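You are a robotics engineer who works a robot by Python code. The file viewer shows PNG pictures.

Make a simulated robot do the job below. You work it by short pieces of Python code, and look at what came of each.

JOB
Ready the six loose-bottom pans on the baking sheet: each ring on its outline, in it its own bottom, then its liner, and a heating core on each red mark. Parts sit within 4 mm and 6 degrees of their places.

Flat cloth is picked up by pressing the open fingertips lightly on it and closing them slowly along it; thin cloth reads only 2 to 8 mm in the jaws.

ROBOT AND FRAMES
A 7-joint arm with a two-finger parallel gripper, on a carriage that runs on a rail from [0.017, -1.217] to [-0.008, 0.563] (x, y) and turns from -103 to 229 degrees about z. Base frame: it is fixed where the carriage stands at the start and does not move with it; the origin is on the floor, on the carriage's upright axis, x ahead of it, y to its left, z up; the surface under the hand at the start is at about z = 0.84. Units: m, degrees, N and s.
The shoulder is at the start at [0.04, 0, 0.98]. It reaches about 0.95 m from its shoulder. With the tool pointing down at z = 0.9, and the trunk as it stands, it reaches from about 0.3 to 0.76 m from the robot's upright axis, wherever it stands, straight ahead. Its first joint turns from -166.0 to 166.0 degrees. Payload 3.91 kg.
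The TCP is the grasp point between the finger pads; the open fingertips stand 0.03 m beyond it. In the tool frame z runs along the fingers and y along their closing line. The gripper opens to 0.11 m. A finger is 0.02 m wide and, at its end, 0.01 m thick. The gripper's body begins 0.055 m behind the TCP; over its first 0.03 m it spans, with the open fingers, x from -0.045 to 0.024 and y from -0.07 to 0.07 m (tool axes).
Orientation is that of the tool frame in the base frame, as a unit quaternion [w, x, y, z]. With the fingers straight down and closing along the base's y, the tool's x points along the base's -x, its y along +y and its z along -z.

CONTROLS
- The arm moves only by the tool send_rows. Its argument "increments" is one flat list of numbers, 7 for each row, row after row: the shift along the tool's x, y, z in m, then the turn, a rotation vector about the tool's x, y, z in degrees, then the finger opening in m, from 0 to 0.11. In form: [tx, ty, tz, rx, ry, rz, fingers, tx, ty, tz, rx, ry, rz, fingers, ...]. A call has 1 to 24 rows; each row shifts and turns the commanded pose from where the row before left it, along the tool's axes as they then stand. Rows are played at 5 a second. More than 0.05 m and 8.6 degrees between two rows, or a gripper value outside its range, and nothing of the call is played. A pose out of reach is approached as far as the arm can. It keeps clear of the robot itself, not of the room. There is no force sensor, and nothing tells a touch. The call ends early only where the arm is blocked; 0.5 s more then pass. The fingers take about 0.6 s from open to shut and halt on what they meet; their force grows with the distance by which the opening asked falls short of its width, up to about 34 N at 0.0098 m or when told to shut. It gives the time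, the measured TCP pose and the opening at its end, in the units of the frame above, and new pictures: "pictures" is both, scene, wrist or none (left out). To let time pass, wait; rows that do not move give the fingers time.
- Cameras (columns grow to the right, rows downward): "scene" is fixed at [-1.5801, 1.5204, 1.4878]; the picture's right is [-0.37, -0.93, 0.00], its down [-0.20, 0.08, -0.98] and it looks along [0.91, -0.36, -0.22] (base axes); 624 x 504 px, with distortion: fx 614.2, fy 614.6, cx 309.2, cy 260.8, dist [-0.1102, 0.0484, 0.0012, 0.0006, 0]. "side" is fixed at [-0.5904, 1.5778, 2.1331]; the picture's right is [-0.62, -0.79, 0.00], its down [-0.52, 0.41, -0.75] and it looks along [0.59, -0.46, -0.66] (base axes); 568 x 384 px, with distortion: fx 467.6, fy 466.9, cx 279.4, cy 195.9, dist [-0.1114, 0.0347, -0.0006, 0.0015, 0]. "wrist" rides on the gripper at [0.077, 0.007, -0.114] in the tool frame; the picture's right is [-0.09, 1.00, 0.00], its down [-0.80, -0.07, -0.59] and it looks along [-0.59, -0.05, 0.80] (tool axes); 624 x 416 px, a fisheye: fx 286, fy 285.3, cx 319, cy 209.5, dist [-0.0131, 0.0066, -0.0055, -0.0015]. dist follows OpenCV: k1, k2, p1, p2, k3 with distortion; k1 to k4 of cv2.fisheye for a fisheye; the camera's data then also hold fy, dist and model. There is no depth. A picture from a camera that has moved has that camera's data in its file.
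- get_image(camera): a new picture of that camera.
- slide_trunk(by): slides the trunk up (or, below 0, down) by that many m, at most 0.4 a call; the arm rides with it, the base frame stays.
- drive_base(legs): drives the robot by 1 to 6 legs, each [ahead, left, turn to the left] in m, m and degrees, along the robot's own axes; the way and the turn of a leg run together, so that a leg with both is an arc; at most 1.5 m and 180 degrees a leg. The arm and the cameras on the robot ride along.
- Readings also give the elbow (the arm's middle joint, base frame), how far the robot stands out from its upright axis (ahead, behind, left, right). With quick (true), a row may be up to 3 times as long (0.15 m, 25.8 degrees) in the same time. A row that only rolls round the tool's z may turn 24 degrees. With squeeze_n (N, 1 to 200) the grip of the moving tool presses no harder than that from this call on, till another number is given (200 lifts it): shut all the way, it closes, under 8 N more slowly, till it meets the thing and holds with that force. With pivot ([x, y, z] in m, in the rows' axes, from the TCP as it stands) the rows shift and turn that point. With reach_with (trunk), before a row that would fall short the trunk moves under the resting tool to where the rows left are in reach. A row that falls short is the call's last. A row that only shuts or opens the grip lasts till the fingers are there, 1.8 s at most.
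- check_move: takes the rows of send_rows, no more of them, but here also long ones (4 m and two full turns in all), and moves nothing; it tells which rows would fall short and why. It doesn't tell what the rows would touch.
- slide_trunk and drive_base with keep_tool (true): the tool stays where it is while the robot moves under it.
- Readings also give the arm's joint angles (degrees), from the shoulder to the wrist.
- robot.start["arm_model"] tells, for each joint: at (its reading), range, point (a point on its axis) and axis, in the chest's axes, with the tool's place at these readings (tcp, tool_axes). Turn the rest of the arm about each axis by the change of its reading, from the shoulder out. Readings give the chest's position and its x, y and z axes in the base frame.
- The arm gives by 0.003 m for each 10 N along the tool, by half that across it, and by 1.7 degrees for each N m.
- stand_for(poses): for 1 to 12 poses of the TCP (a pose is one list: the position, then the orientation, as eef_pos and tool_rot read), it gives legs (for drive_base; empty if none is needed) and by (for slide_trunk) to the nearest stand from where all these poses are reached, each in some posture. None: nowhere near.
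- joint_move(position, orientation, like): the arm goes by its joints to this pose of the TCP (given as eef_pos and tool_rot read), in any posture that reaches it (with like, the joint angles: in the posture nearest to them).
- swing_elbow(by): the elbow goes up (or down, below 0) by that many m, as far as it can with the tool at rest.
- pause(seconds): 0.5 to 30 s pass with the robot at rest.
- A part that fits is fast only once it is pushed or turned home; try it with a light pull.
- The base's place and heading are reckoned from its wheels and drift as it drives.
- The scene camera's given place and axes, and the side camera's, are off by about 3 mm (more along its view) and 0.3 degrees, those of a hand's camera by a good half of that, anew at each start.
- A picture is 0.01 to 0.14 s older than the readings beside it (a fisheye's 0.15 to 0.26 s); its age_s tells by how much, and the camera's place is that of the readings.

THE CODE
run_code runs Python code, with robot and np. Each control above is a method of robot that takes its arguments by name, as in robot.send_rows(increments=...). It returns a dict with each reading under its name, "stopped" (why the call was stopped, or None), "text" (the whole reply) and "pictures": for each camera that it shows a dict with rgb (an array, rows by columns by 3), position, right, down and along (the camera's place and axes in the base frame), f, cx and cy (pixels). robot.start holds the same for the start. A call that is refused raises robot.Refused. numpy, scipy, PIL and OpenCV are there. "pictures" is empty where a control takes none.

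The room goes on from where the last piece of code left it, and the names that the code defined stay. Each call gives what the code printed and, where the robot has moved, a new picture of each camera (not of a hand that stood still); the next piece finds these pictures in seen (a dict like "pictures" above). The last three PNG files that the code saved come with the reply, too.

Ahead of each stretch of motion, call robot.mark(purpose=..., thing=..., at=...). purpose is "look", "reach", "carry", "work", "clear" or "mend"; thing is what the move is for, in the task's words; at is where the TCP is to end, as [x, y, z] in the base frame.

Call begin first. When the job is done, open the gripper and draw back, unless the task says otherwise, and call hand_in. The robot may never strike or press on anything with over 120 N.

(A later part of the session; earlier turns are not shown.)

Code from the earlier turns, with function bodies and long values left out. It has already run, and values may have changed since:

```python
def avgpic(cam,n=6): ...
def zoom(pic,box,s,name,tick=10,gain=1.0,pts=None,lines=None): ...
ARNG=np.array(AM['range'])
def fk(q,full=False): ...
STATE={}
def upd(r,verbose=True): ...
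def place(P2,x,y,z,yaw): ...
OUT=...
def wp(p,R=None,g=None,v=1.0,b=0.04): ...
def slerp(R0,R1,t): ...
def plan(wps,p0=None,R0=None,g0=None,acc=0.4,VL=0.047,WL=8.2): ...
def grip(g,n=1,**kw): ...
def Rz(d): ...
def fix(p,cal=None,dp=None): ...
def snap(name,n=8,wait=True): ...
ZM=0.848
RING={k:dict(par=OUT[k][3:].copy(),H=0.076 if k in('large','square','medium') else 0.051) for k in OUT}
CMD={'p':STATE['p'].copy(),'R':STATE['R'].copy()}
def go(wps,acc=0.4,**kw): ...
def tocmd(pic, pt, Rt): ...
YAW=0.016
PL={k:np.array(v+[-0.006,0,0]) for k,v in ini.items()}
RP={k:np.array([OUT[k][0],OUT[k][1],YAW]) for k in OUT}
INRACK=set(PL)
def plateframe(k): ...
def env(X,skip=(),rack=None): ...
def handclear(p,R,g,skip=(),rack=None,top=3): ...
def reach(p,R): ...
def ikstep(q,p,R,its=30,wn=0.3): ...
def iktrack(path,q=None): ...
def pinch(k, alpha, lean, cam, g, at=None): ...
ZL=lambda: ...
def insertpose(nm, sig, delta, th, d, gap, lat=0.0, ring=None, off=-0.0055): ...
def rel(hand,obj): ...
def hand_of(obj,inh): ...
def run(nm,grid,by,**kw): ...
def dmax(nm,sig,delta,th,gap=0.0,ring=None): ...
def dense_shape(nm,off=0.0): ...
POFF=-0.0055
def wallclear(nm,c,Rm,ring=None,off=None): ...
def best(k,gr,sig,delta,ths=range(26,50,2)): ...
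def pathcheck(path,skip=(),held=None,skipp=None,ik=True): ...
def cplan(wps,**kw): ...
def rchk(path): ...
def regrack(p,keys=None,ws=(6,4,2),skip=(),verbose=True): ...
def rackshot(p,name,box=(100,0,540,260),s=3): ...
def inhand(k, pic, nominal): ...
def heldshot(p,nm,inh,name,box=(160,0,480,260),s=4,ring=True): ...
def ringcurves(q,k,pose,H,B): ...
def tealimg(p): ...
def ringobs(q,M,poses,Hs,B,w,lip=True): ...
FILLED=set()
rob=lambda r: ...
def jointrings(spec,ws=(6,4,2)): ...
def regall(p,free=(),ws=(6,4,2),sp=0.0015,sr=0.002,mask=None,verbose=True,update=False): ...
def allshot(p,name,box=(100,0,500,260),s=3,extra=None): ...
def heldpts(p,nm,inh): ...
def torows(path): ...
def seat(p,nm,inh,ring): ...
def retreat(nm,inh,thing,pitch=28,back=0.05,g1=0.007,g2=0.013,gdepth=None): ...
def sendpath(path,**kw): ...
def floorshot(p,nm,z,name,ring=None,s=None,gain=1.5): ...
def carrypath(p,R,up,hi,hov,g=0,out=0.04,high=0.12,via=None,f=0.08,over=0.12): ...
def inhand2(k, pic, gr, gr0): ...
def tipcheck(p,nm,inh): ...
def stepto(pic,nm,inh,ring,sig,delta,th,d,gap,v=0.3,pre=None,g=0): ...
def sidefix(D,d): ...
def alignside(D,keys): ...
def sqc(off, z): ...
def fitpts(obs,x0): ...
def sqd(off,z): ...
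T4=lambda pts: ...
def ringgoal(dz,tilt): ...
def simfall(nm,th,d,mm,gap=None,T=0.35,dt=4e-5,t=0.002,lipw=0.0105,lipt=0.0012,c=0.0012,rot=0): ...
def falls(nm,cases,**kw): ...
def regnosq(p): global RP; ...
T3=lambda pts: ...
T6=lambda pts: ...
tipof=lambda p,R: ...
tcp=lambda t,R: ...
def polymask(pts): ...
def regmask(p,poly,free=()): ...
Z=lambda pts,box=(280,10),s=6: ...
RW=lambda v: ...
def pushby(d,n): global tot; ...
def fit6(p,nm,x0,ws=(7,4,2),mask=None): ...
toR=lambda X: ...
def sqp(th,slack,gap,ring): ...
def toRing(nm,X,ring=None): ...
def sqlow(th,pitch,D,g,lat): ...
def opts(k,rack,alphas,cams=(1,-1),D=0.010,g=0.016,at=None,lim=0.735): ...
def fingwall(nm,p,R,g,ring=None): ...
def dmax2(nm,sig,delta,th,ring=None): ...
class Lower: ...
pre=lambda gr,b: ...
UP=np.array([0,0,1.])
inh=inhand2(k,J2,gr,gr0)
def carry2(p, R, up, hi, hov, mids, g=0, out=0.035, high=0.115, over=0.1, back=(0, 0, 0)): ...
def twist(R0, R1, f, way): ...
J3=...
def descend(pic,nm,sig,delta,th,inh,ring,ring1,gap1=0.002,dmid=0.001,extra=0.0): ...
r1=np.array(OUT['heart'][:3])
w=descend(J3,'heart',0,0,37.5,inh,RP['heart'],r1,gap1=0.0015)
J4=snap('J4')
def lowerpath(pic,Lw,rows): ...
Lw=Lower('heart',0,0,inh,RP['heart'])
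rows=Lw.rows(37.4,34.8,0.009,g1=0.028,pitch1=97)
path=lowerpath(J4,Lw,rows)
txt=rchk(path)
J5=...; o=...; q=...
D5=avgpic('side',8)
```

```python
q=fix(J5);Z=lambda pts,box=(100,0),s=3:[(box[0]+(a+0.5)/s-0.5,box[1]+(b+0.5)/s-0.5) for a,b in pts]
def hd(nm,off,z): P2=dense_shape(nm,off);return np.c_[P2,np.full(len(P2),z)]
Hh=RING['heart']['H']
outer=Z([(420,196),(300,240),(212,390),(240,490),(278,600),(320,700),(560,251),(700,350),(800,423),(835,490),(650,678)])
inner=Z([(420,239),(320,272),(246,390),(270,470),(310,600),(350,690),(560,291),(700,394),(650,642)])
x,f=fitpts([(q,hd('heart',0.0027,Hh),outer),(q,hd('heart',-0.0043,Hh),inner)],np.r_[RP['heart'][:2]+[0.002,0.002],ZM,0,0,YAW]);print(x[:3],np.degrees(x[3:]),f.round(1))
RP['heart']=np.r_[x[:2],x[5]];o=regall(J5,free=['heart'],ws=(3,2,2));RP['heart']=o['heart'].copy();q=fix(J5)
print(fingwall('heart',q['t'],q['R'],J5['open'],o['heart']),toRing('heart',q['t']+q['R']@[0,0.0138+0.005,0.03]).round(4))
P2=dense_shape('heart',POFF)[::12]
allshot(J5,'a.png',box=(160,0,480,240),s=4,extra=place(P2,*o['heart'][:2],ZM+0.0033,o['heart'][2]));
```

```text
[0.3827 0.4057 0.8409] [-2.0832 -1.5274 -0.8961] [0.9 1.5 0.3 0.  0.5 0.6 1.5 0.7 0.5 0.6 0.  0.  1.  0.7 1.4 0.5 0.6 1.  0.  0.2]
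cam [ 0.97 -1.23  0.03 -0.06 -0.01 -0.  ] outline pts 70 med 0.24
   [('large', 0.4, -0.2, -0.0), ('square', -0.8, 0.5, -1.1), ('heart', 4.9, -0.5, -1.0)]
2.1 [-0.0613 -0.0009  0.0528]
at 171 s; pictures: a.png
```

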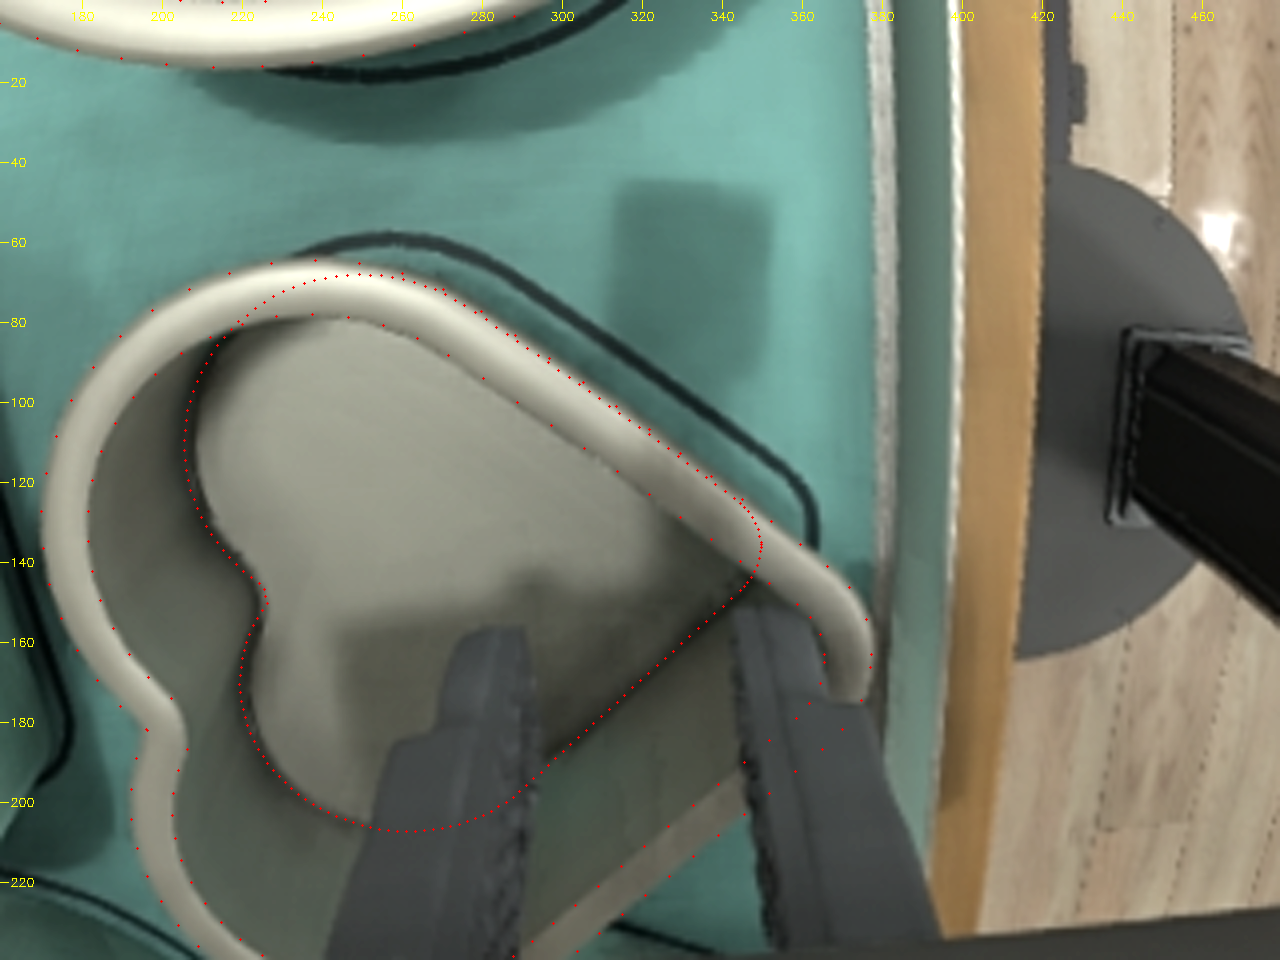

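```python
FILLED.add('heart')
Q,E=iktrack(path,np.array([20.3,58.7,-43.2,138.4,95.8,94.7,107.1]));print(Q.round(0),E.round(4))
def selfmotion(q,p,R,n=40,step=4,sg=1):
    out=[];q=np.array(q,float);prev=None
    for i in range(n):
        t,Rt,pts,axs=fk(q,True);J=np.vstack([np.cross(axs,t-pts).T,0.25*axs.T]);v=np.linalg.svd(J)[2][-1]
        if prev is None: v*=sg*np.sign(v[1])
        elif v@prev<0: v=-v
        prev=v;q,e=ikstep(q+v*step,p,R,wn=0);out.append(np.r_[q,pts[3]+STATE['chest'],e*1e3])
    return np.array(out)
print(selfmotion(STATE['q'],STATE['p'],STATE['R'],60,4,-1)[::5].round(2))
```

```text
[[ 19.  56. -44. 139.  95.  91. 109.]
 [ 15.  52. -46. 141.  96.  85. 115.]
 [ 10.  49. -48. 142.  96.  77. 121.]
 [  4.  46. -51. 143.  96.  70. 128.]
 [ -2.  44. -54. 143.  94.  63. 136.]
 [ -8.  43. -56. 142.  92.  56. 144.]
 [-14.  43. -58. 141.  87.  50. 153.]
 [-20.  44. -60. 139.  81.  47. 163.]
 [-27.  50. -65. 137.  76.  48. 172.]
 [-35.  70. -78. 134.  79.  68. 172.]
 [-37.  83. -84. 132.  81.  81. 172.]] [0.     0.     0.     0.     0.     0.     0.0001 0.0001 0.001  0.0139 0.0155]
[[-37.91  94.98 -90.54 133.98  88.85  93.35 172.     0.35   0.76   1.09   1.35]
 [-37.59  85.06 -85.7  133.98  85.03  83.   172.     0.36   0.77   1.16   3.76]
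 [-37.23  81.21 -83.78 133.98  83.5   78.98 172.     0.35   0.76   1.19   5.55]
 [-37.14  80.43 -83.38 133.98  83.18  78.17 172.     0.35   0.76   1.2    5.98]
 [-37.13  80.31 -83.32 133.98  83.12  78.03 172.     0.35   0.76   1.2    6.05]
 [-37.12  80.29 -83.31 133.98  83.12  78.01 172.     0.35   0.76   1.2    6.06]
 [-37.12  80.28 -83.3  133.98  83.12  78.01 172.     0.35   0.76   1.2    6.07]
 [-37.12  80.28 -83.3  133.98  83.12  78.01 172.     0.35   0.76   1.2    6.07]
 [-37.12  80.28 -83.3  133.98  83.12  78.01 172.     0.35   0.76   1.2    6.07]
 [-37.12  80.28 -83.3  133.98  83.12  78.01 172.     0.35   0.76   1.2    6.07]
 [-37.12  80.28 -83.3  133.98  83.12  78.01 172.     0.35   0.76   1.2    6.07]
 [-37.12  80.28 -83.3  133.98  83.12  78.01 172.     0.35   0.76   1.2    6.07]]
at 171 s; pictures: none, as the robot has not moved
```

```python
q=fix(J5);ring=RP['heart'];ex=np.array([np.cos(YAW),np.sin(YAW),0])
Rn=Rz(5)@q['R'];ft=q['t']+q['R']@[0,0.0188,0.03]
def hp(dx,dz,dy=0.0): return ft+ex*dx+[0,dy,dz]-Rn@[0,0.0188,0.03]
for dx in np.arange(0.004,-0.004,-0.001): print(round(dx,3),[fingwall('heart',hp(dx,-0.016,dy),Rn,0.0276) for dy in(-0.001,0,0.001,0.002)])
```

```text
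0.004 [1.2, 1.9, 1.7, 0.9]
0.003 [0.5, 1.3, 1.0, 0.3]
0.002 [-0.2, 0.6, 0.4, -0.4]
0.001 [-0.8, -0.1, -0.4, -1.0]
0.0 [-1.5, -0.8, -1.1, -1.8]
-0.001 [-2.2, -1.4, -1.8, -2.5]
-0.002 [-2.9, -2.1, -2.6, -3.2]
-0.003 [-3.5, -2.9, -3.3, -3.5]
at 171 s; pictures: none, as the robot has not moved
```

```python
CMD['p']=STATE['cp'].copy();CMD['R']=STATE['cR'].copy();o_=STATE['p']-q['t'];Rc=Rz(5)@STATE['R']
w=[wp(hp(0.0045,-0.002)+o_,Rc,0.028,v=0.4,b=0.004),wp(hp(0.004,-0.016)+o_,Rc,0.028,v=0.3)]
path=cplan(w);Q,E=iktrack(path);print(Q.round(0),E.round(4))
robot.mark(purpose='mend',thing='heart ring: draw it back onto its outline',at=list(path[-1]['p']));sendpath(path)
J6=snap('J6');o=regall(J6,free=['heart'],ws=(4,3,2));RP['heart']=o['heart'].copy();q=fix(J6)
print([(dx,[fingwall('heart',q['t']+ex*dx/1e3+[0,dy,0],q['R'],0.0276) for dy in(-0.001,0,0.001)]) for dx in(0,-1,-2,-3,-4)]);allshot(J6,'a.png',box=(160,0,480,240),s=3);
```

```text
[[-38.  94. -90. 133.  87.  92. 172.]
 [-38.  92. -89. 133.  87.  90. 170.]
 [-38.  92. -88. 134.  89.  89. 168.]
 [-38.  91. -86. 133.  89.  87. 168.]] [0.0019 0.0001 0.0001 0.0001]
rows 4 t 172.4 p [0.3443 0.409  0.9062] err mm [ 0.1 -1.3  0. ] deg [ 0.12 -2.67  0.2 ] open 0.0276 q [-38.4, 93.6, -88.1, 135.1, 92.4, 90.7, 166.5]
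cam [ 1.42 -1.51 -0.64 -0.01 -0.05  0.01] outline pts 55 med 0.27
   [('large', 0.4, -0.3, -0.0), ('square', -0.7, 0.5, -1.2), ('heart', 4.9, -0.5, -1.0)]
[(0, [1.2, 1.9, 2.4]), (-1, [0.5, 1.3, 1.8]), (-2, [-0.2, 0.6, 1.1]), (-3, [-0.8, -0.1, 0.4]), (-4, [-1.5, -0.8, -0.4])]
at 173 s; pictures: scene, wrist, side, a.png
```

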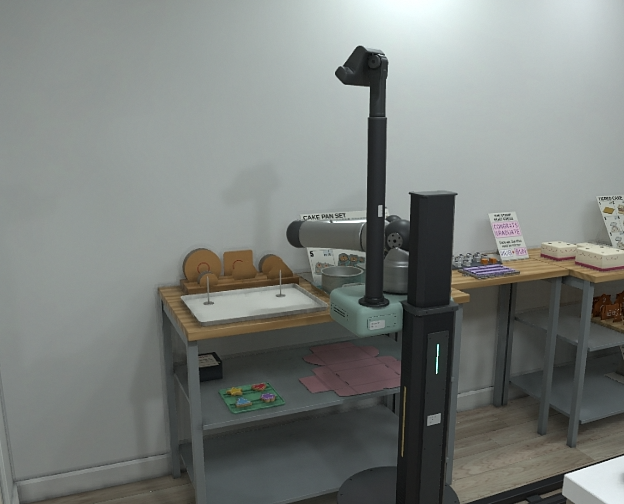

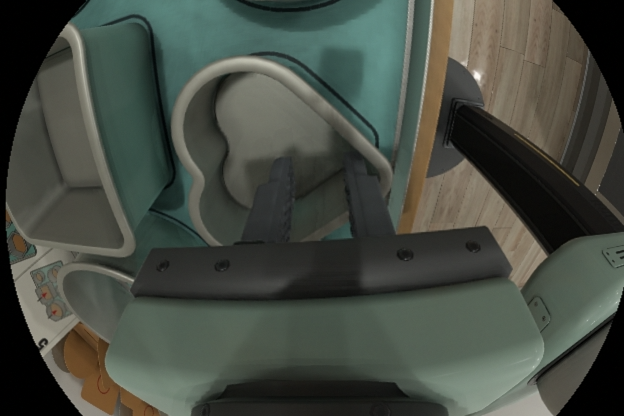

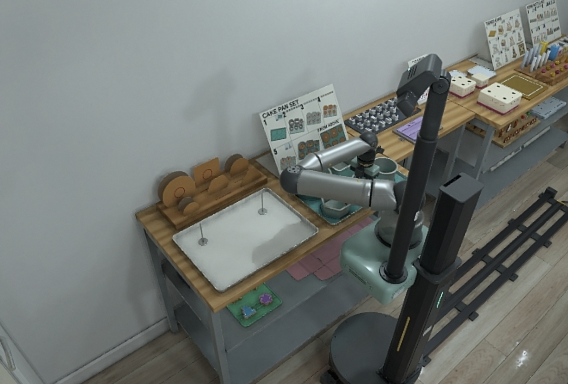

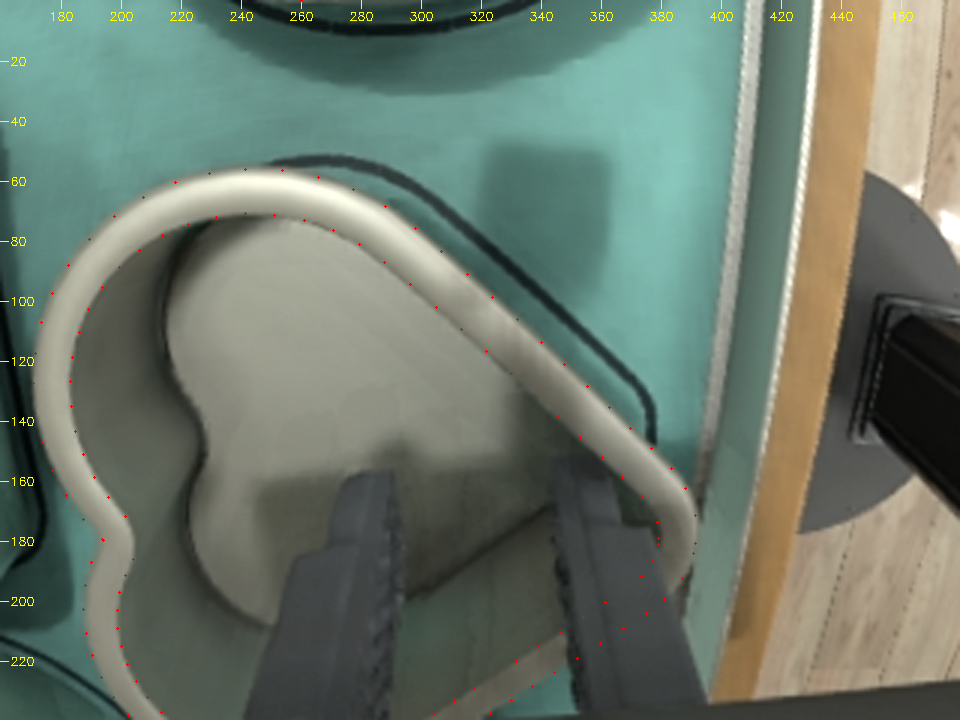

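```python
CMD['R']=STATE['R'].copy();CMD['p']=STATE['p'].copy()
go([wp(CMD['p']-ex*0.0086+[0,0.001,0],CMD['R'],0.028,v=0.08)])
J7=snap('J7');RP['heart']=np.array(OUT['heart'][:3]);o=regall(J7,free=['heart'],ws=(6,4,2));RP['heart']=o['heart'].copy();allshot(J7,'a.png',box=(160,0,480,240),s=3);
```

```text
rows 3 t 174.0 p [0.3349 0.4104 0.9065] err mm [-0.6  0.4  0.2] deg [0. 0. 0.] open 0.0276 q [-38.5, 93.5, -87.9, 136.5, 92.5, 90.4, 165.3]
cam [ 2.18 -1.1   0.88 -0.02 -0.04 -0.01] outline pts 53 med 0.24
   [('large', 0.4, -0.2, -0.0), ('square', -0.8, 0.7, -1.1), ('heart', 0.3, -0.3, -1.3)]
at 174 s; pictures: scene, wrist, side, a.png
```

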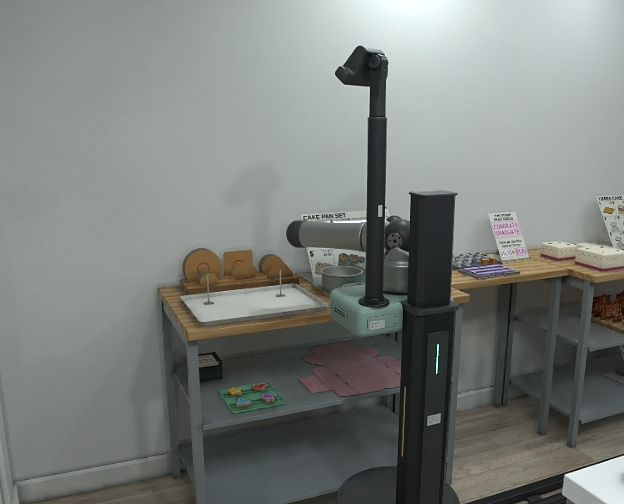

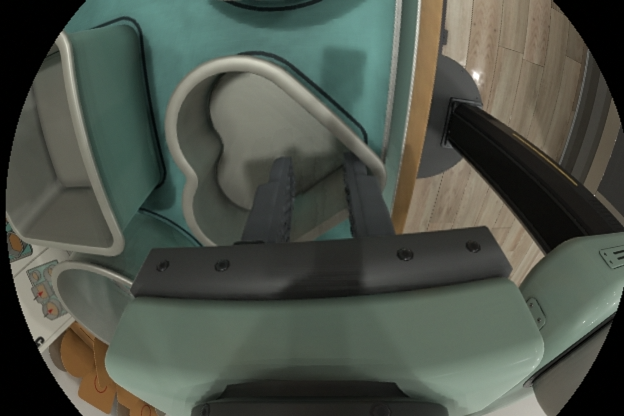

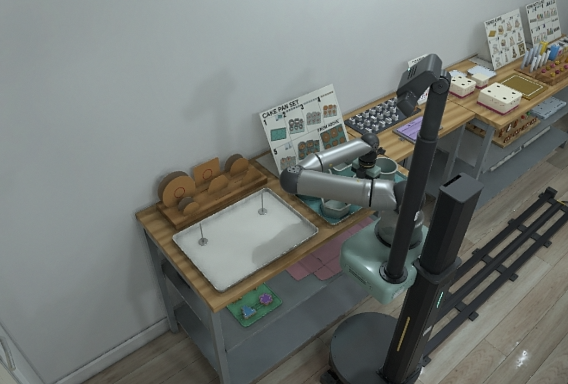

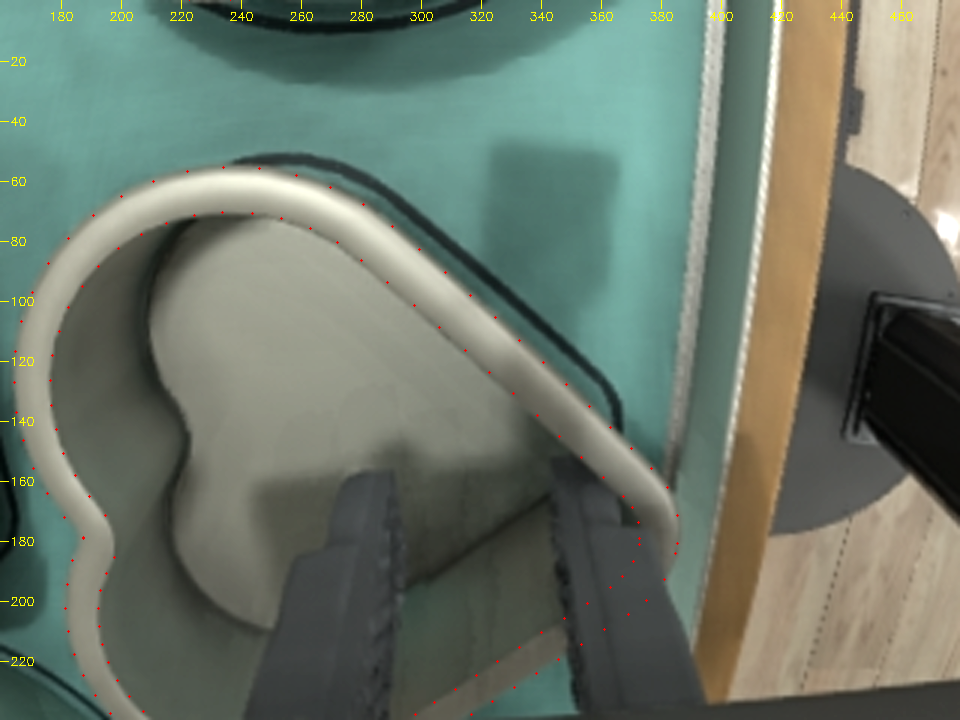

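```python
def armclear(q):
    t,Rt,pts,axs=fk(q,True);W=pts@STATE['cax']+STATE['chest'];X=np.vstack([np.linspace(W[1],W[3],10)[3:],np.linspace(W[3],W[5],10)]);D=env(X,('chest',))
    return min((round(float(d.min()-0.055)*1e3),str(k_)) for k_,d in D.items()),W[3]
def jcheck(path,q=None):
    Q,E=iktrack(path,q);m=np.minimum(Q-ARNG[:,0],ARNG[:,1]-Q).min(0);ac=[armclear(a) for a in Q]
    print('   q end',Q[-1].round(0),'margins',m.round(0),'max step',abs(np.diff(Q,axis=0)).max().round(0),'err %.4f'%E.max(),'arm',min(a[0] for a in ac),'elbow end',ac[-1][1].round(2));return Q[-1]
FL=np.diag([1.,-1,-1])
flip=lambda inh:(inh[0],inh[1]@FL)
def outpath(p,R,g,gr,way,rise=0.10,side=(0,0,0),mids=None,hov=0.03,g1=0.018,top=0.075):
    n=len(mids);w=[wp(p+np.array(side)+[0,0,0.025],R,g,v=0.5,b=0.01),wp(p+np.array(side)+[0,0,rise],twist(R,gr[1],0.06,way)[0],g,b=0.05)]
    for m,f in mids: w.append(wp(m,twist(R,gr[1],f,way)[0],g+(g1-g)*f,b=0.08))
    return w+[wp(gr[0]+[-0.008,0,top],gr[1],g1,b=0.04),wp(gr[0]+UP*hov,gr[1],g1,v=0.7)]
def inpath(p,R,up,hi,hov,way,mids,**kw): return carry2(p,R,up,hi,hov,[(np.array(m),twist(R,hi[1],f,way)[0]) for m,f in mids],**kw)
def simlower(Lw,th0,rows,q):
    h0=hand_of(Lw.ob(th0),Lw.inh);P=[dict(p=h0[0],R=h0[1],g=0)]*2+[dict(zip('pR',Lw.pose(*r)),g=r[3]) for r in rows];return jcheck(P,q)
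k=('small','B');PL[k][0]=0.7015
for a,lean,D in ((30,7,0.015),(35,5,0.015),(40,4,0.015),(45,3,0.015)):
    gr=pinch(k,a,lean,-1,D);print(a,lean,'reach %.3f %.3f'%(reach(*gr),reach(gr[0]+UP*0.05,gr[1])),handclear(*gr,0.016,skip=(k,)),handclear(gr[0]+UP*0.03,gr[1],0.018,skip=(k,),top=1))
```

```text
30 7 reach 0.731 0.730 [(6.3, ('large', 'L'), 'body'), (16.8, ('small', 'L'), 'finger'), (20.4, 'rack', 'finger')] [(20.6, ('large', 'L'), 'finger')]
35 5 reach 0.730 0.729 [(5.9, ('large', 'L'), 'body'), (17.9, ('small', 'L'), 'finger'), (19.2, 'rack', 'finger')] [(19.7, ('large', 'L'), 'finger')]
40 4 reach 0.727 0.725 [(6.9, ('large', 'L'), 'body'), (15.7, ('hex', 'L'), 'body'), (17.7, 'rack', 'finger')] [(19.2, ('large', 'L'), 'finger')]
45 3 reach 0.725 0.722 [(4.7, ('hex', 'L'), 'body'), (8.4, ('large', 'L'), 'body'), (16.0, 'rack', 'finger')] [(18.7, ('large', 'L'), 'finger')]
at 174 s; pictures: none, as the robot has not moved
```

```python
gr=pinch(k,40,4,-1,0.015);gr0=pinch(k,40,0,-1,0.015);p,R=CMD['p'].copy(),CMD['R'].copy()
w=outpath(p,R,0.028,gr,1,side=(0.004,0,0),mids=[([0.45,0.62,1.08],0.45),([0.60,0.88,1.06],0.85)],top=0.085);path=cplan(w);print(twist(R,gr[1],1,1)[1]);pathcheck(path);qe=jcheck(path);pathA=path
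inh=flip(rel(gr0,plateframe(k)));Lw=Lower('small',5,40,inh,RP['small']);print(np.degrees(Lw.al),Lw.sy,Lw.dn)
for th in (43,44,45,46): h=hand_of(Lw.ob(th),inh);print(th,fingwall('small',*h,0.002),wallclear('small',*Lw.ob(th)),handclear(*h,0.002,skip=('ring small',)))
hi=hand_of(Lw.ob(45,0,-0.005),inh);up=-plateframe(k)[1][:,0]
for way in(1,):
    w=inpath(gr[0],gr[1],up,hi,0.056,way,[([0.56,0.80,1.12],0.3),([0.49,0.45,1.10],0.75)],high=0.14,back=(-0.02,0,0),over=0.13);path=plan(w,p0=gr[0],R0=gr[1],g0=0);print(twist(gr[1],hi[1],1,way)[1]);pathcheck(path,skip=(k,),held=('small',inh),skipp=('rack',k));q2=jcheck(path,qe)
rows=Lw.rows(45,40,0.008,g1=0.026);simlower(Lw,45,rows,q2);Lw.show(rows)
```

```text
172
rows 26 max reach 0.725 min 0.345 hand [('ring heart', 0.9, 0, 'finger'), (('small', 'B'), 11.2, 25, 'finger'), (('large', 'L'), 19.2, 25, 'finger'), (('small', 'L'), 20.9, 25, 'finger')]
   q end [-41.  84. -64.  38. 106.  74.  88.] margins [85. 28. 41. 11. 58. 26.  6.] max step 15.0 err 0.0002 arm (101, 'wall') elbow end [0.34 0.79 1.16]
6.361109362927032e-15 1.0 [0.6957 0.7183 0.    ]
43 0.7 (0.23, 5.3) [(35.5, 'sheet', 'body'), (36.7, 'table', 'finger'), (42.2, 'side stuff', 'body')]
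44 2.0 (0.23, 5.7) [(37.6, 'table', 'finger'), (38.0, 'sheet', 'body'), (44.2, 'side stuff', 'body')]
45 3.3 (0.24, 6.1) [(38.5, 'table', 'finger'), (40.5, 'sheet', 'body'), (46.0, 'side stuff', 'body')]
46 4.6 (0.24, 6.4) [(39.4, 'table', 'finger'), (42.9, 'sheet', 'body'), (47.8, 'ring medium', 'body')]
30
rows 25 max reach 0.727 min 0.451 hand [(('large', 'L'), 18.8, 0, 'body'), (('hex', 'L'), 25.6, 0, 'body'), (('small', 'L'), 28.5, 0, 'finger'), (('square', 'L'), 31.9, 1, 'body')] plate [('ring small', 12.9, 24), ('table', 19.3, 0), ('ring square', 25.4, 24), (('large', 'L'), 34.7, 0)]
   q end [ 20.  61. -49.  88.  85.  89. -51.] margins [102.  33.  66.  30.  58.  22.  84.] max step 12.0 err 0.0002 arm (97, "('hex', 'L')") elbow end [0.35 0.42 1.29]
   q end [ -5.  71. -64.  85.  62.  65. -25.] margins [143.  47.  83.  58.  76.  29. 118.] max step 4.0 err 0.0000 arm (107, 'ring medium') elbow end [0.4  0.56 1.24]
[44.9 48.  14.9  4.   0.9] wall 4.0 upper finger over plate 1.2 reach 0.587 [(38.3, 'table', 'finger')]
[44.6 53.4 14.7 10.   0.8] wall 4.4 upper finger over plate 5.6 reach 0.584 [(38.0, 'table', 'finger')]
[44.1 59.8 14.3 16.   0.7] wall 4.6 upper finger over plate 9.5 reach 0.583 [(37.9, 'table', 'finger')]
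[43.5 66.2 13.7 22.   0.5] wall 4.6 upper finger over plate 13.0 reach 0.582 [(38.2, 'table', 'finger')]
[42.8 72.6 12.8 26.   0.4] wall 4.5 upper finger over plate 14.2 reach 0.583 [(38.8, 'table', 'finger')]
[42.1 79.  11.7 26.   0.2] wall 4.2 upper finger over plate 11.8 reach 0.585 [(39.9, 'table', 'finger')]
[41.3 85.4 10.4 26.   0.1] wall 3.9 upper finger over plate 9.4 reach 0.589 [(39.8, 'ring square', 'finger')]
[40.4 91.8  8.9 26.   0. ] wall 3.3 upper finger over plate 7.3 reach 0.593 [(38.3, 'ring square', 'finger')]
[40. 95.  8. 26.  0.] wall 2.7 upper finger over plate 6.4 reach 0.596 [(37.2, 'ring square', 'finger')]
at 174 s; pictures: none, as the robot has not moved
```

```python
def fit24(w,**kw):
    for acc in(0.4,0.5,0.6,0.8):
        path=cplan(w,acc=acc,**kw)
        if len(path)<=25: return path
    return cplan(w,**kw)
w=outpath(p,R,0.028,gr,1,side=(0.005,0,0),mids=[([0.45,0.62,1.07],0.45),([0.60,0.88,1.05],0.85)],top=0.08,rise=0.09)
w=[wp(p+[0.003,0,0.002],R,0.028,v=0.3,b=0.002)]+w
path=fit24(w);pathcheck(path);jcheck(path);txt=rchk(path);print(txt)
if txt.startswith('every'):
    robot.mark(purpose='reach',thing='small bottom',at=list(gr[0]));sendpath(path)
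    K1=snap('K1');regrack(K1);rackshot(K1,'a.png')
```

```text
rows 26 max reach 0.725 min 0.345 hand [('ring heart', 2.0, 0, 'finger'), (('small', 'B'), 11.2, 25, 'finger'), (('large', 'L'), 19.2, 25, 'finger'), (('small', 'L'), 20.9, 25, 'finger')]
   q end [-41.  84. -64.  38. 106.  74.  88.] margins [86. 28. 42. 10. 58. 26.  6.] max step 16.0 err 0.0001 arm (101, 'wall') elbow end [0.34 0.79 1.16]
every row is in reach
rows 26 t 180.7 p [0.7009 1.0005 0.9519] err mm [0.2 0.  2. ] deg [ 0.11 -0.12 -0.09] open 0.0181 q [-42.9, 91.8, -88.0, 38.1, 129.5, 81.2, 91.8]
regrack [ 2.25 -0.15 -1.72 -0.03 -0.05 -0.  ] 66 med 0.2
at 181 s; pictures: scene, wrist, side, a.png
```

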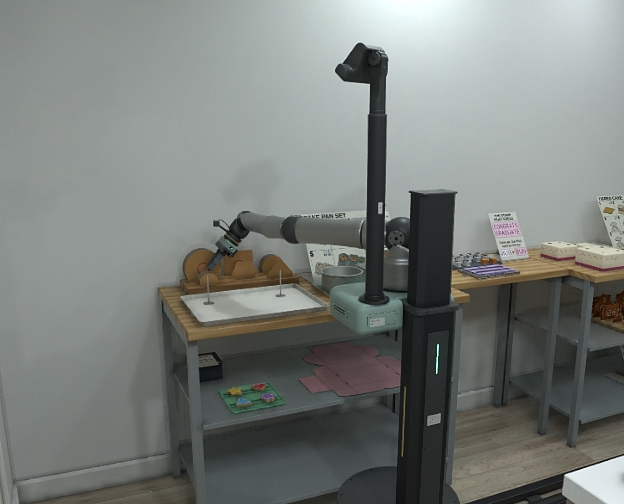

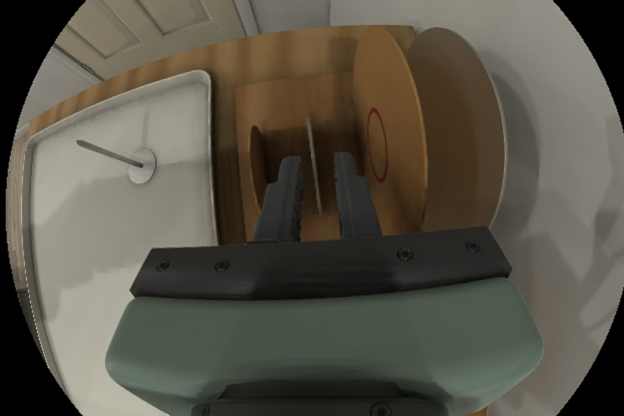

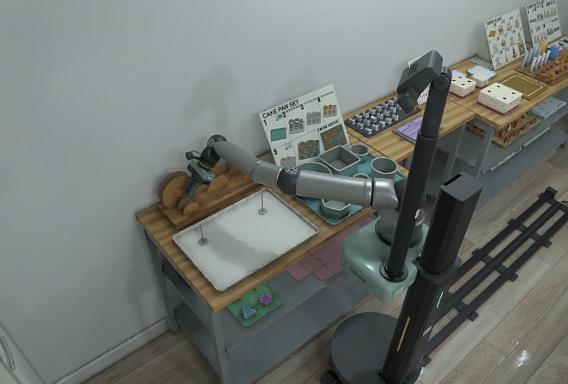

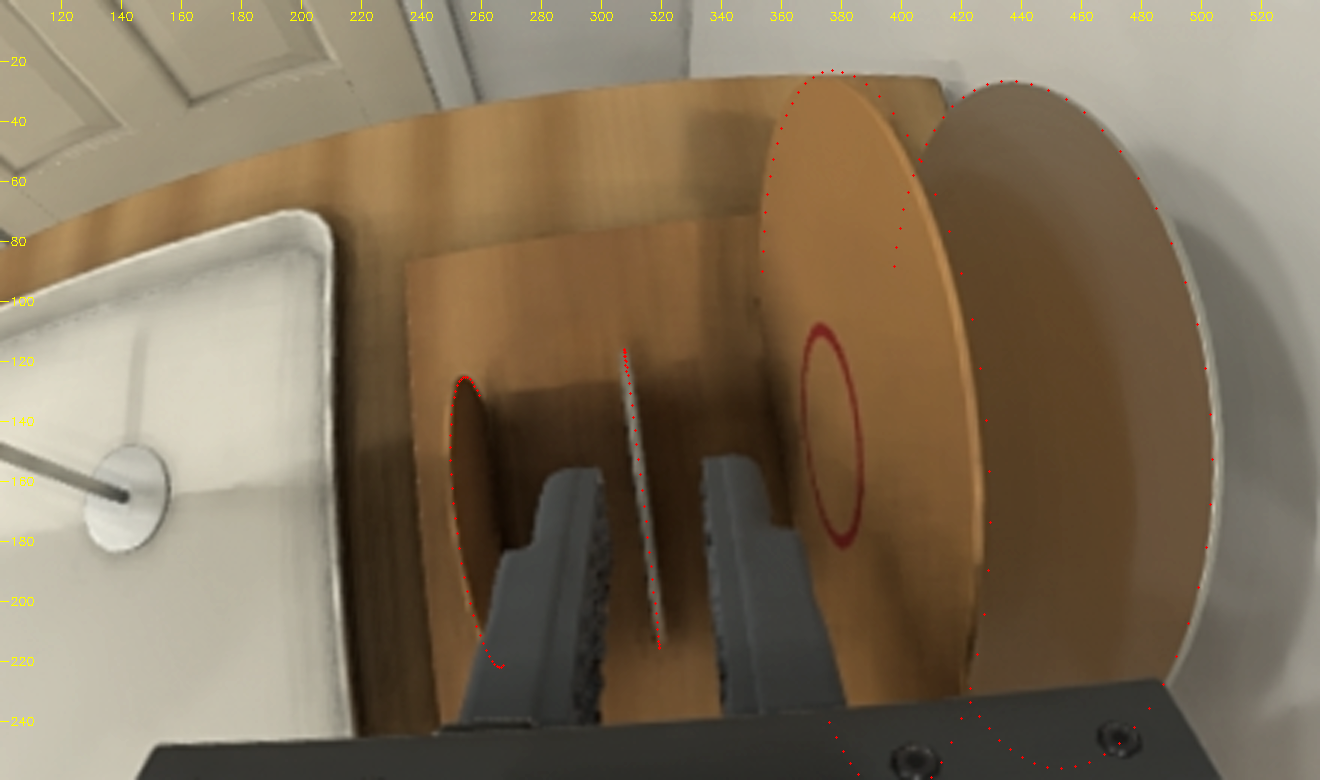

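```python
q0=np.array([-38.5,93.5,-87.9,136.5,92.5,90.4,165.3])
def iktrack2(path,q=None,wn=0.0,sub=3):
    q=STATE['q'] if q is None else q;Q=[];E=[]
    for a,b in zip(path[:-1],path[1:]):
        for t in np.arange(1,sub+1)/sub: q,e=ikstep(q,a['p']+(b['p']-a['p'])*t,slerp(a['R'],b['R'],t),wn=wn)
        Q.append(q);E.append(e)
    return np.array(Q),np.array(E)
for wn in(0,0.01,0.03): print(wn,iktrack2(path,q0,wn)[0][-1].round(0))
print(STATE['q'],STATE['r']['elbow'])
pc,Rc=tocmd(K1,*gr);go([wp(pc,Rc,0.014,v=0.5)]);grip(0.0)
K2=snap('K2',wait=False);regrack(K2,skip=(k,));inh=flip(inhand2(k,K2,gr,gr0));rackshot(K2,'a.png');print(inh[0])
```

```text
0 [-42.  92. -88.  37. 130.  81.  92.]
0.01 [-42.  91. -85.  37. 126.  80.  92.]
0.03 [-42.  89. -79.  37. 121.  78.  90.]
[-43.   91.8 -88.   38.2 129.5  81.2  91.8] [0.3321, 0.7978, 1.1286]
rows 3 t 182.3 p [0.6985 0.9991 0.9202] err mm [-0.4 -0.5  2. ] deg [ 0.19  0.17 -0.19] open 0.0143 q [-42.6, 93.8, -85.6, 37.6, 129.3, 79.1, 90.3]
grip 0.0 -> 0.0012 t 183.1 p [0.698  0.9996 0.9204] None
regrack [ 3.43 -0.08 -1.21 -0.04  0.15 -0.19] 69 med 0.38
grip offset mm [ 0.  -0.5  0.1] spin -0.12
[0.0003 0.     0.0528]
at 183 s; pictures: scene, wrist, side, a.png
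```

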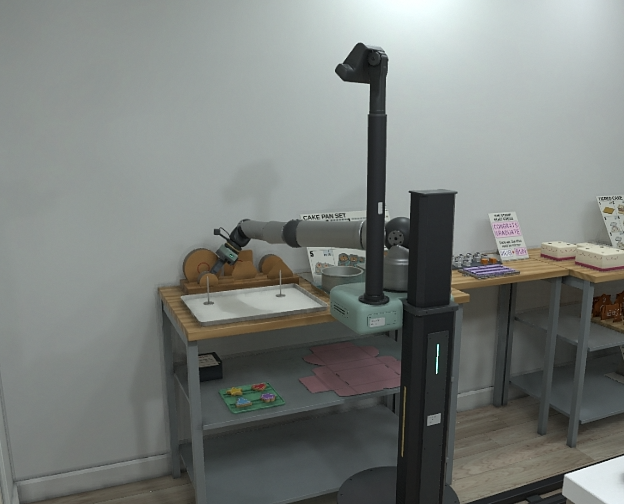

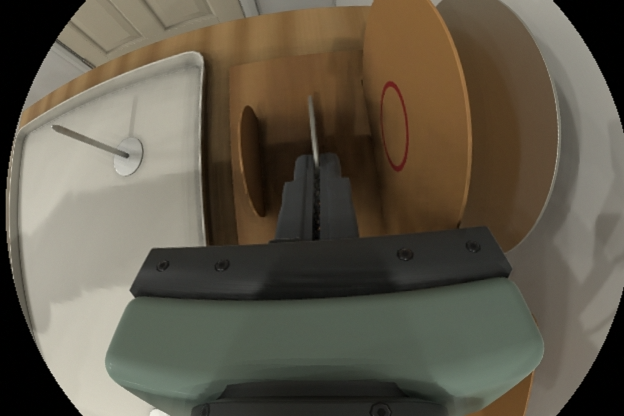

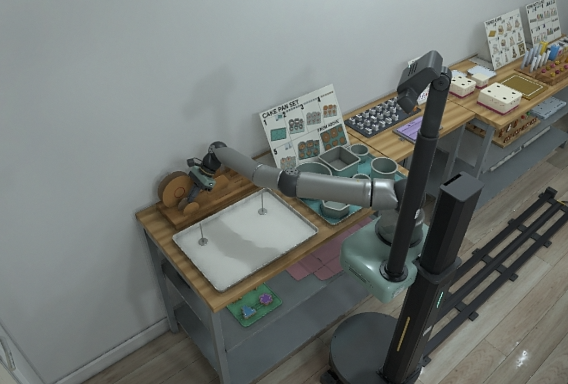

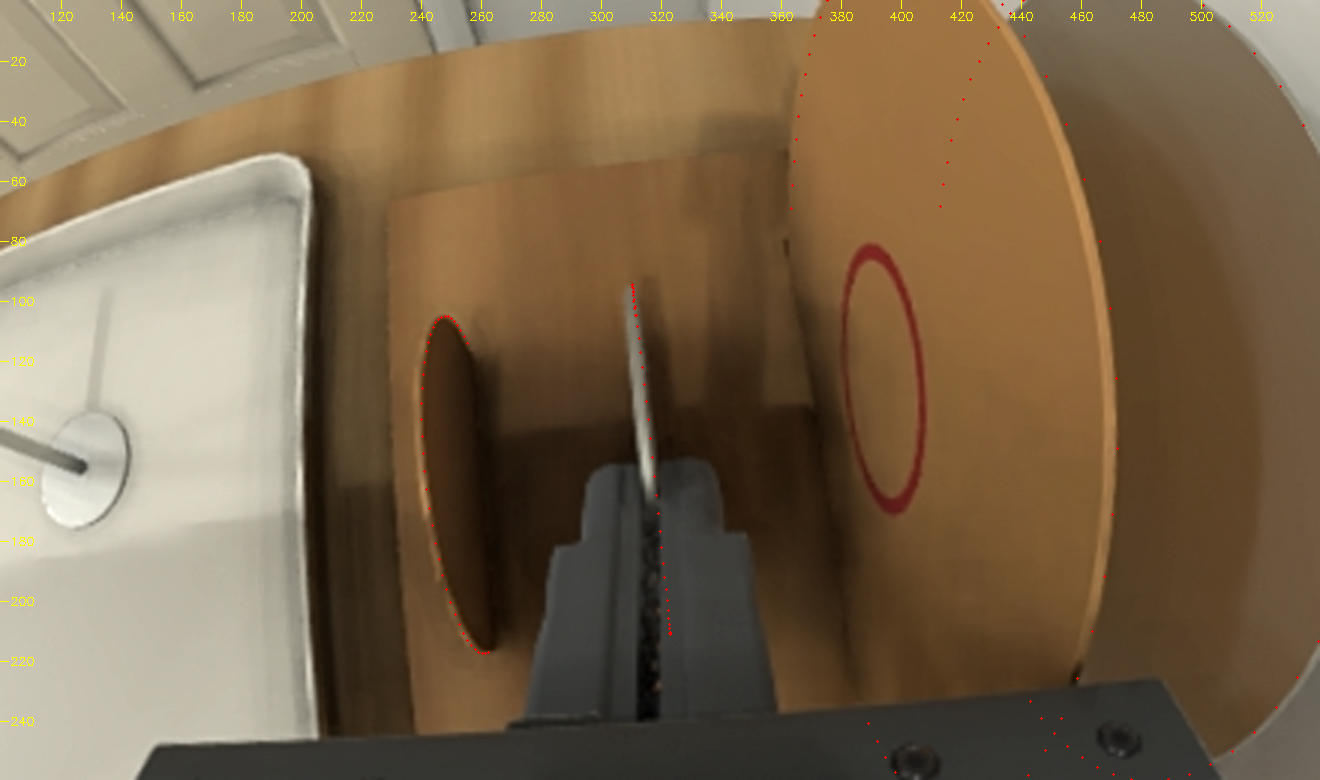

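```python
iktrack=iktrack2;INRACK.discard(k);p,R=CMD['p'].copy(),CMD['R'].copy()
Lw=Lower('small',5,40,inh,RP['small']);hi=hand_of(Lw.ob(44.5,0,-0.005),inh)
w=inpath(p,R,up,hi,0.056,1,[([0.56,0.80,1.10],0.3),([0.49,0.42,1.08],0.8)],high=0.13,back=(-0.02,0,0),over=0.12);path=fit24(w);pathcheck(path,held=('small',inh),skipp=('rack',));q2=jcheck(path)
simlower(Lw,44.5,Lw.rows(44.5,40,0.008,g1=0.026),q2);print(rchk(path))
```

```text
rows 24 max reach 0.726 min 0.446 hand [(('large', 'L'), 18.9, 0, 'body'), (('hex', 'L'), 24.3, 0, 'body'), (('small', 'L'), 26.5, 0, 'finger'), (('square', 'L'), 33.8, 1, 'body')] plate [('ring small', 12.8, 23), ('table', 18.4, 0), ('ring square', 25.3, 23), (('small', 'L'), 31.5, 2)]
   q end [ 10.  82. -76.  88. 110. 112. -48.] margins [102.  25.  43.  29.  35.   0.  80.] max step 13.0 err 0.0002 arm (96, "('hex', 'L')") elbow end [0.4  0.47 1.19]
   q end [ -9.  96. -94.  85.  92.  90. -31.] margins [154.  22.  53.  59.  51.   7. 122.] max step 3.0 err 0.0002 arm (99, 'ring medium') elbow end [0.41 0.59 1.1 ]
every row is in reach
at 183 s; pictures: scene, wrist, side
```

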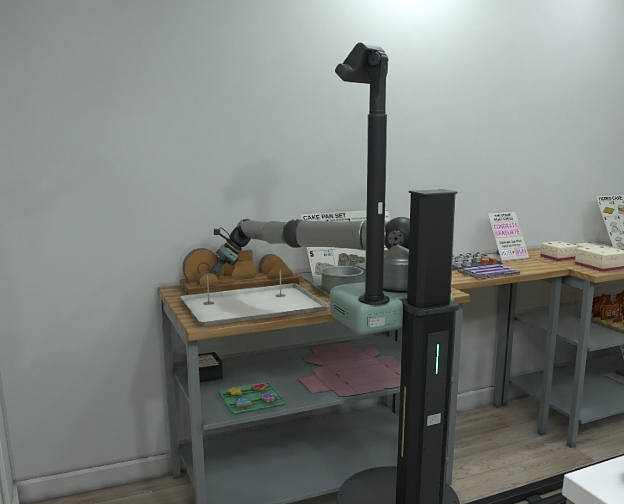

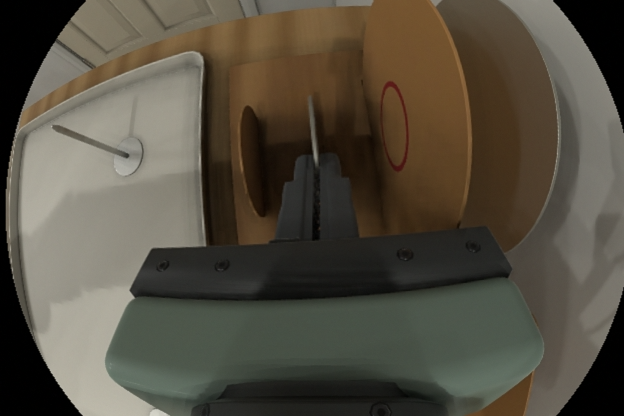

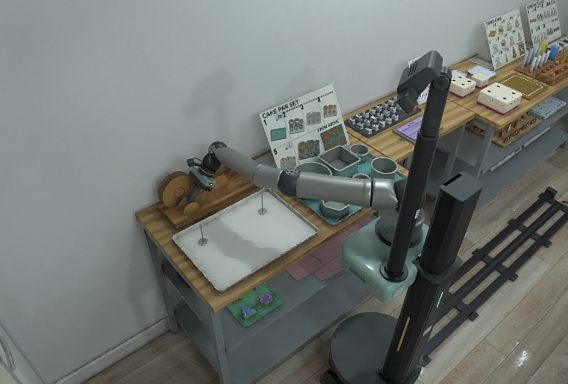

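```python
for sig in(-5,-15,-25):
    Lw=Lower('small',sig,40,inh,RP['small']);hi=hand_of(Lw.ob(44.5,0,-0.005),inh);print('dn',sig+40,handclear(*hand_of(Lw.ob(44.5),inh),0.002,skip=('ring small',)))
    w=inpath(p,R,up,hi,0.056,1,[([0.56,0.80,1.10],0.3),([0.49,0.42,1.08],0.8)],high=0.13,back=(-0.02,0,0),over=0.11);path=fit24(w);print(twist(R,hi[1],1,1)[1]);q2=jcheck(path)
    simlower(Lw,44.5,Lw.rows(44.5,40,0.008,g1=0.026),q2)
```

```text
dn 35 [(28.0, 'ring medium', 'body'), (38.4, 'table', 'finger'), (39.5, 'sheet', 'body')]
20
   q end [  5.  84. -80.  95. 118. 111. -42.] margins [101.  25.  42.  26.  35.   0.  80.] max step 13.0 err 0.0002 arm (96, "('hex', 'L')") elbow end [0.41 0.49 1.17]
   q end [ -9.  99. -97.  85.  95.  94. -21.] margins [155.  19.  50.  53.  43.   7. 128.] max step 4.0 err 0.0002 arm (90, 'ring medium') elbow end [0.41 0.59 1.08]
dn 25 [(8.3, 'ring medium', 'body'), (38.4, 'table', 'finger'), (39.5, 'sheet', 'body')]
10
   q end [  1.  87. -83. 102. 125. 111. -34.] margins [100.  25.  41.  24.  35.   0.  80.] max step 13.0 err 0.0002 arm (96, "('hex', 'L')") elbow end [0.41 0.52 1.15]
   q end [ -8. 101. -99.  84.  97.  97. -10.] margins [156.  17.  48.  46.  34.   8. 136.] max step 4.0 err 0.0002 arm (82, 'ring medium') elbow end [0.41 0.58 1.07]
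dn 15 [(-2.5, 'ring medium', 'body'), (38.4, 'table', 'finger'), (39.5, 'sheet', 'body')]
0
   q end [ -4.  91. -86. 109. 133. 109. -25.] margins [99. 25. 40. 22. 31.  0. 80.] max step 13.0 err 0.0002 arm (95, "('hex', 'L')") elbow end [0.41 0.55 1.13]
   q end [  -8.  103. -102.   84.   99.  100.    0.] margins [156.  15.  45.  40.  26.  10. 145.] max step 5.0 err 0.0002 arm (77, 'ring medium') elbow end [0.4  0.58 1.06]
at 183 s; pictures: none, as the robot has not moved
```

```python
S=selfmotion(STATE['q'],STATE['p'],STATE['R'],40,4,-1)
Lw=Lower('small',5,40,inh,RP['small']);hi=hand_of(Lw.ob(44.5,0,-0.005),inh)
w=inpath(p,R,up,hi,0.056,1,[([0.56,0.80,1.10],0.3),([0.49,0.42,1.08],0.8)],high=0.13,back=(-0.02,0,0),over=0.12);path=fit24(w)
for s in S[[7,15,23,31]]:
    print(s.round(2));q2=jcheck(path,s[:7])
```

```text
[-39.68  87.24 -63.63  35.54 108.1   73.03  86.97   0.34   0.78   1.14   0.  ]
   q end [ 13.  73. -66.  88. 100. 103. -51.] margins [101.  32.  60.  29.  56.  10.  84.] max step 13.0 err 0.0002 arm (96, "('hex', 'L')") elbow end [0.38 0.45 1.23]
[-35.61  81.93 -41.67  35.54  86.98  66.06  85.98   0.35   0.77   1.16   0.  ]
   q end [ 21.  62. -47.  88.  85.  88. -52.] margins [111.  38.  86.  29.  77.  25.  85.] max step 13.0 err 0.0002 arm (96, "('hex', 'L')") elbow end [0.35 0.42 1.3 ]
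[-30.01  78.64 -19.95  35.54  65.48  59.48  87.79   0.37   0.75   1.18   0.  ]
   q end [ 31.  55. -29.  88.  73.  76. -49.] margins [129.  41. 113.  29.  91.  37.  83.] max step 13.0 err 0.0001 arm (96, "('hex', 'L')") elbow end [0.3  0.38 1.33]
[-23.83  77.64   1.13  35.54  43.32  54.23  92.28   0.38   0.72   1.18   0.  ]
   q end [ 49.  51.  -3.  88.  56.  63. -42.] margins [115.  42. 143.  29. 108.  50.  78.] max step 13.0 err 0.0001 arm (96, "('hex', 'L')") elbow end [0.24 0.33 1.35]
at 183 s; pictures: none, as the robot has not moved
```

```python
robot.mark(purpose='carry',thing='small bottom',at=list(hi[0]))
print(STATE['r']['elbow'],STATE['p'])
r=robot.swing_elbow(by=0.055);upd(r);print(r['elbow'],r['text'][:300])
```

```text
[0.3384, 0.792, 1.1117] [0.698  0.9996 0.9204]
t 184.4 p [0.6967 1.0014 0.9208] quat [-0.229, 0.664, 0.663, 0.258] open 0.0012 q [-37.4, 83.4, -48.9, 36.0, 94.0, 68.3, 85.8] stopped None
[0.3506, 0.7743, 1.1586] time: 184.4
eef_pos: [0.6967, 1.0014, 0.9208]
tool_rot: [-0.229, 0.664, 0.663, 0.258]
opening: 0.0012
joint angles: [-37.4, 83.4, -48.9, 36.0, 94.0, 68.3, 85.8]
elbow: [0.3506, 0.7743, 1.1586]
trunk travel left (down, up): [-0.585, 0.005]
robot x, y, heading: [-0.008, 0.5616, 0.5]
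stands out: [0.764
at 184 s; pictures: scene, wrist, side
```

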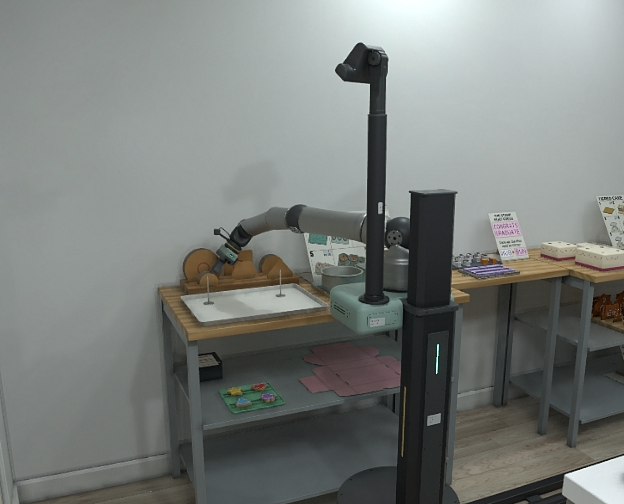

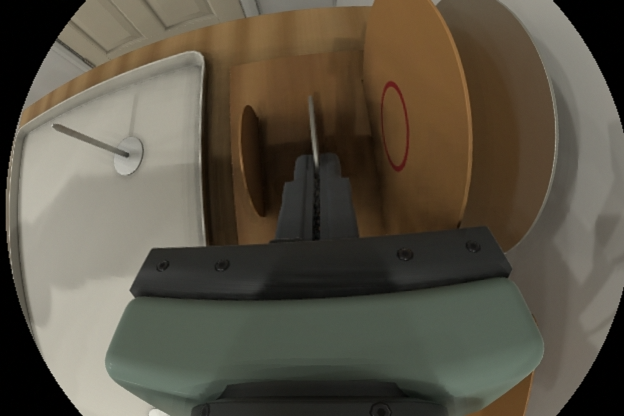

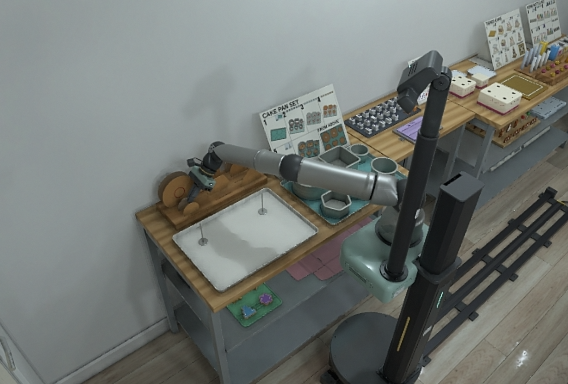

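```python
jcheck(path);txt=rchk(path);print(txt)
if txt.startswith('every'):
    sendpath(path)
    K3=snap('K3');o=regall(K3,free=['small']);seat(K3,'small',inh,o['small']);print(tipcheck(K3,'small',inh));allshot(K3,'a.png',box=(160,0,480,240),s=4,extra=heldpts(K3,'small',inh))
```

```text
q end [ 18.  65. -53.  88.  89.  92. -52.] margins [106.  36.  76.  29.  70.  21.  85.] max step 13.0 err 0.0002 arm (96, "('hex', 'L')") elbow end [0.36 0.43 1.28]
every row is in reach
rows 24 t 189.6 p [0.5102 0.2188 0.9616] err mm [ 1.3 -1.7 -0.6] deg [0.07 0.13 0.03] open 0.0009 q [18.7, 64.6, -51.7, 87.2, 88.8, 91.7, -51.5]
cam [-1.13 -0.31 -1.29 -0.23 -0.04 -0.04] outline pts 39 med 0.3
   [('square', -0.1, -0.0, -1.0), ('small', -2.6, -9.6, 0.0), ('medium', 0.5, -1.4, -0.0)]
tilt 44.7 d 8.1 lat 5.9 gap 55.6 wall,low (None, 2.8)
[313.1133  94.2264]
at 190 s; pictures: scene, wrist, side, a.png
```

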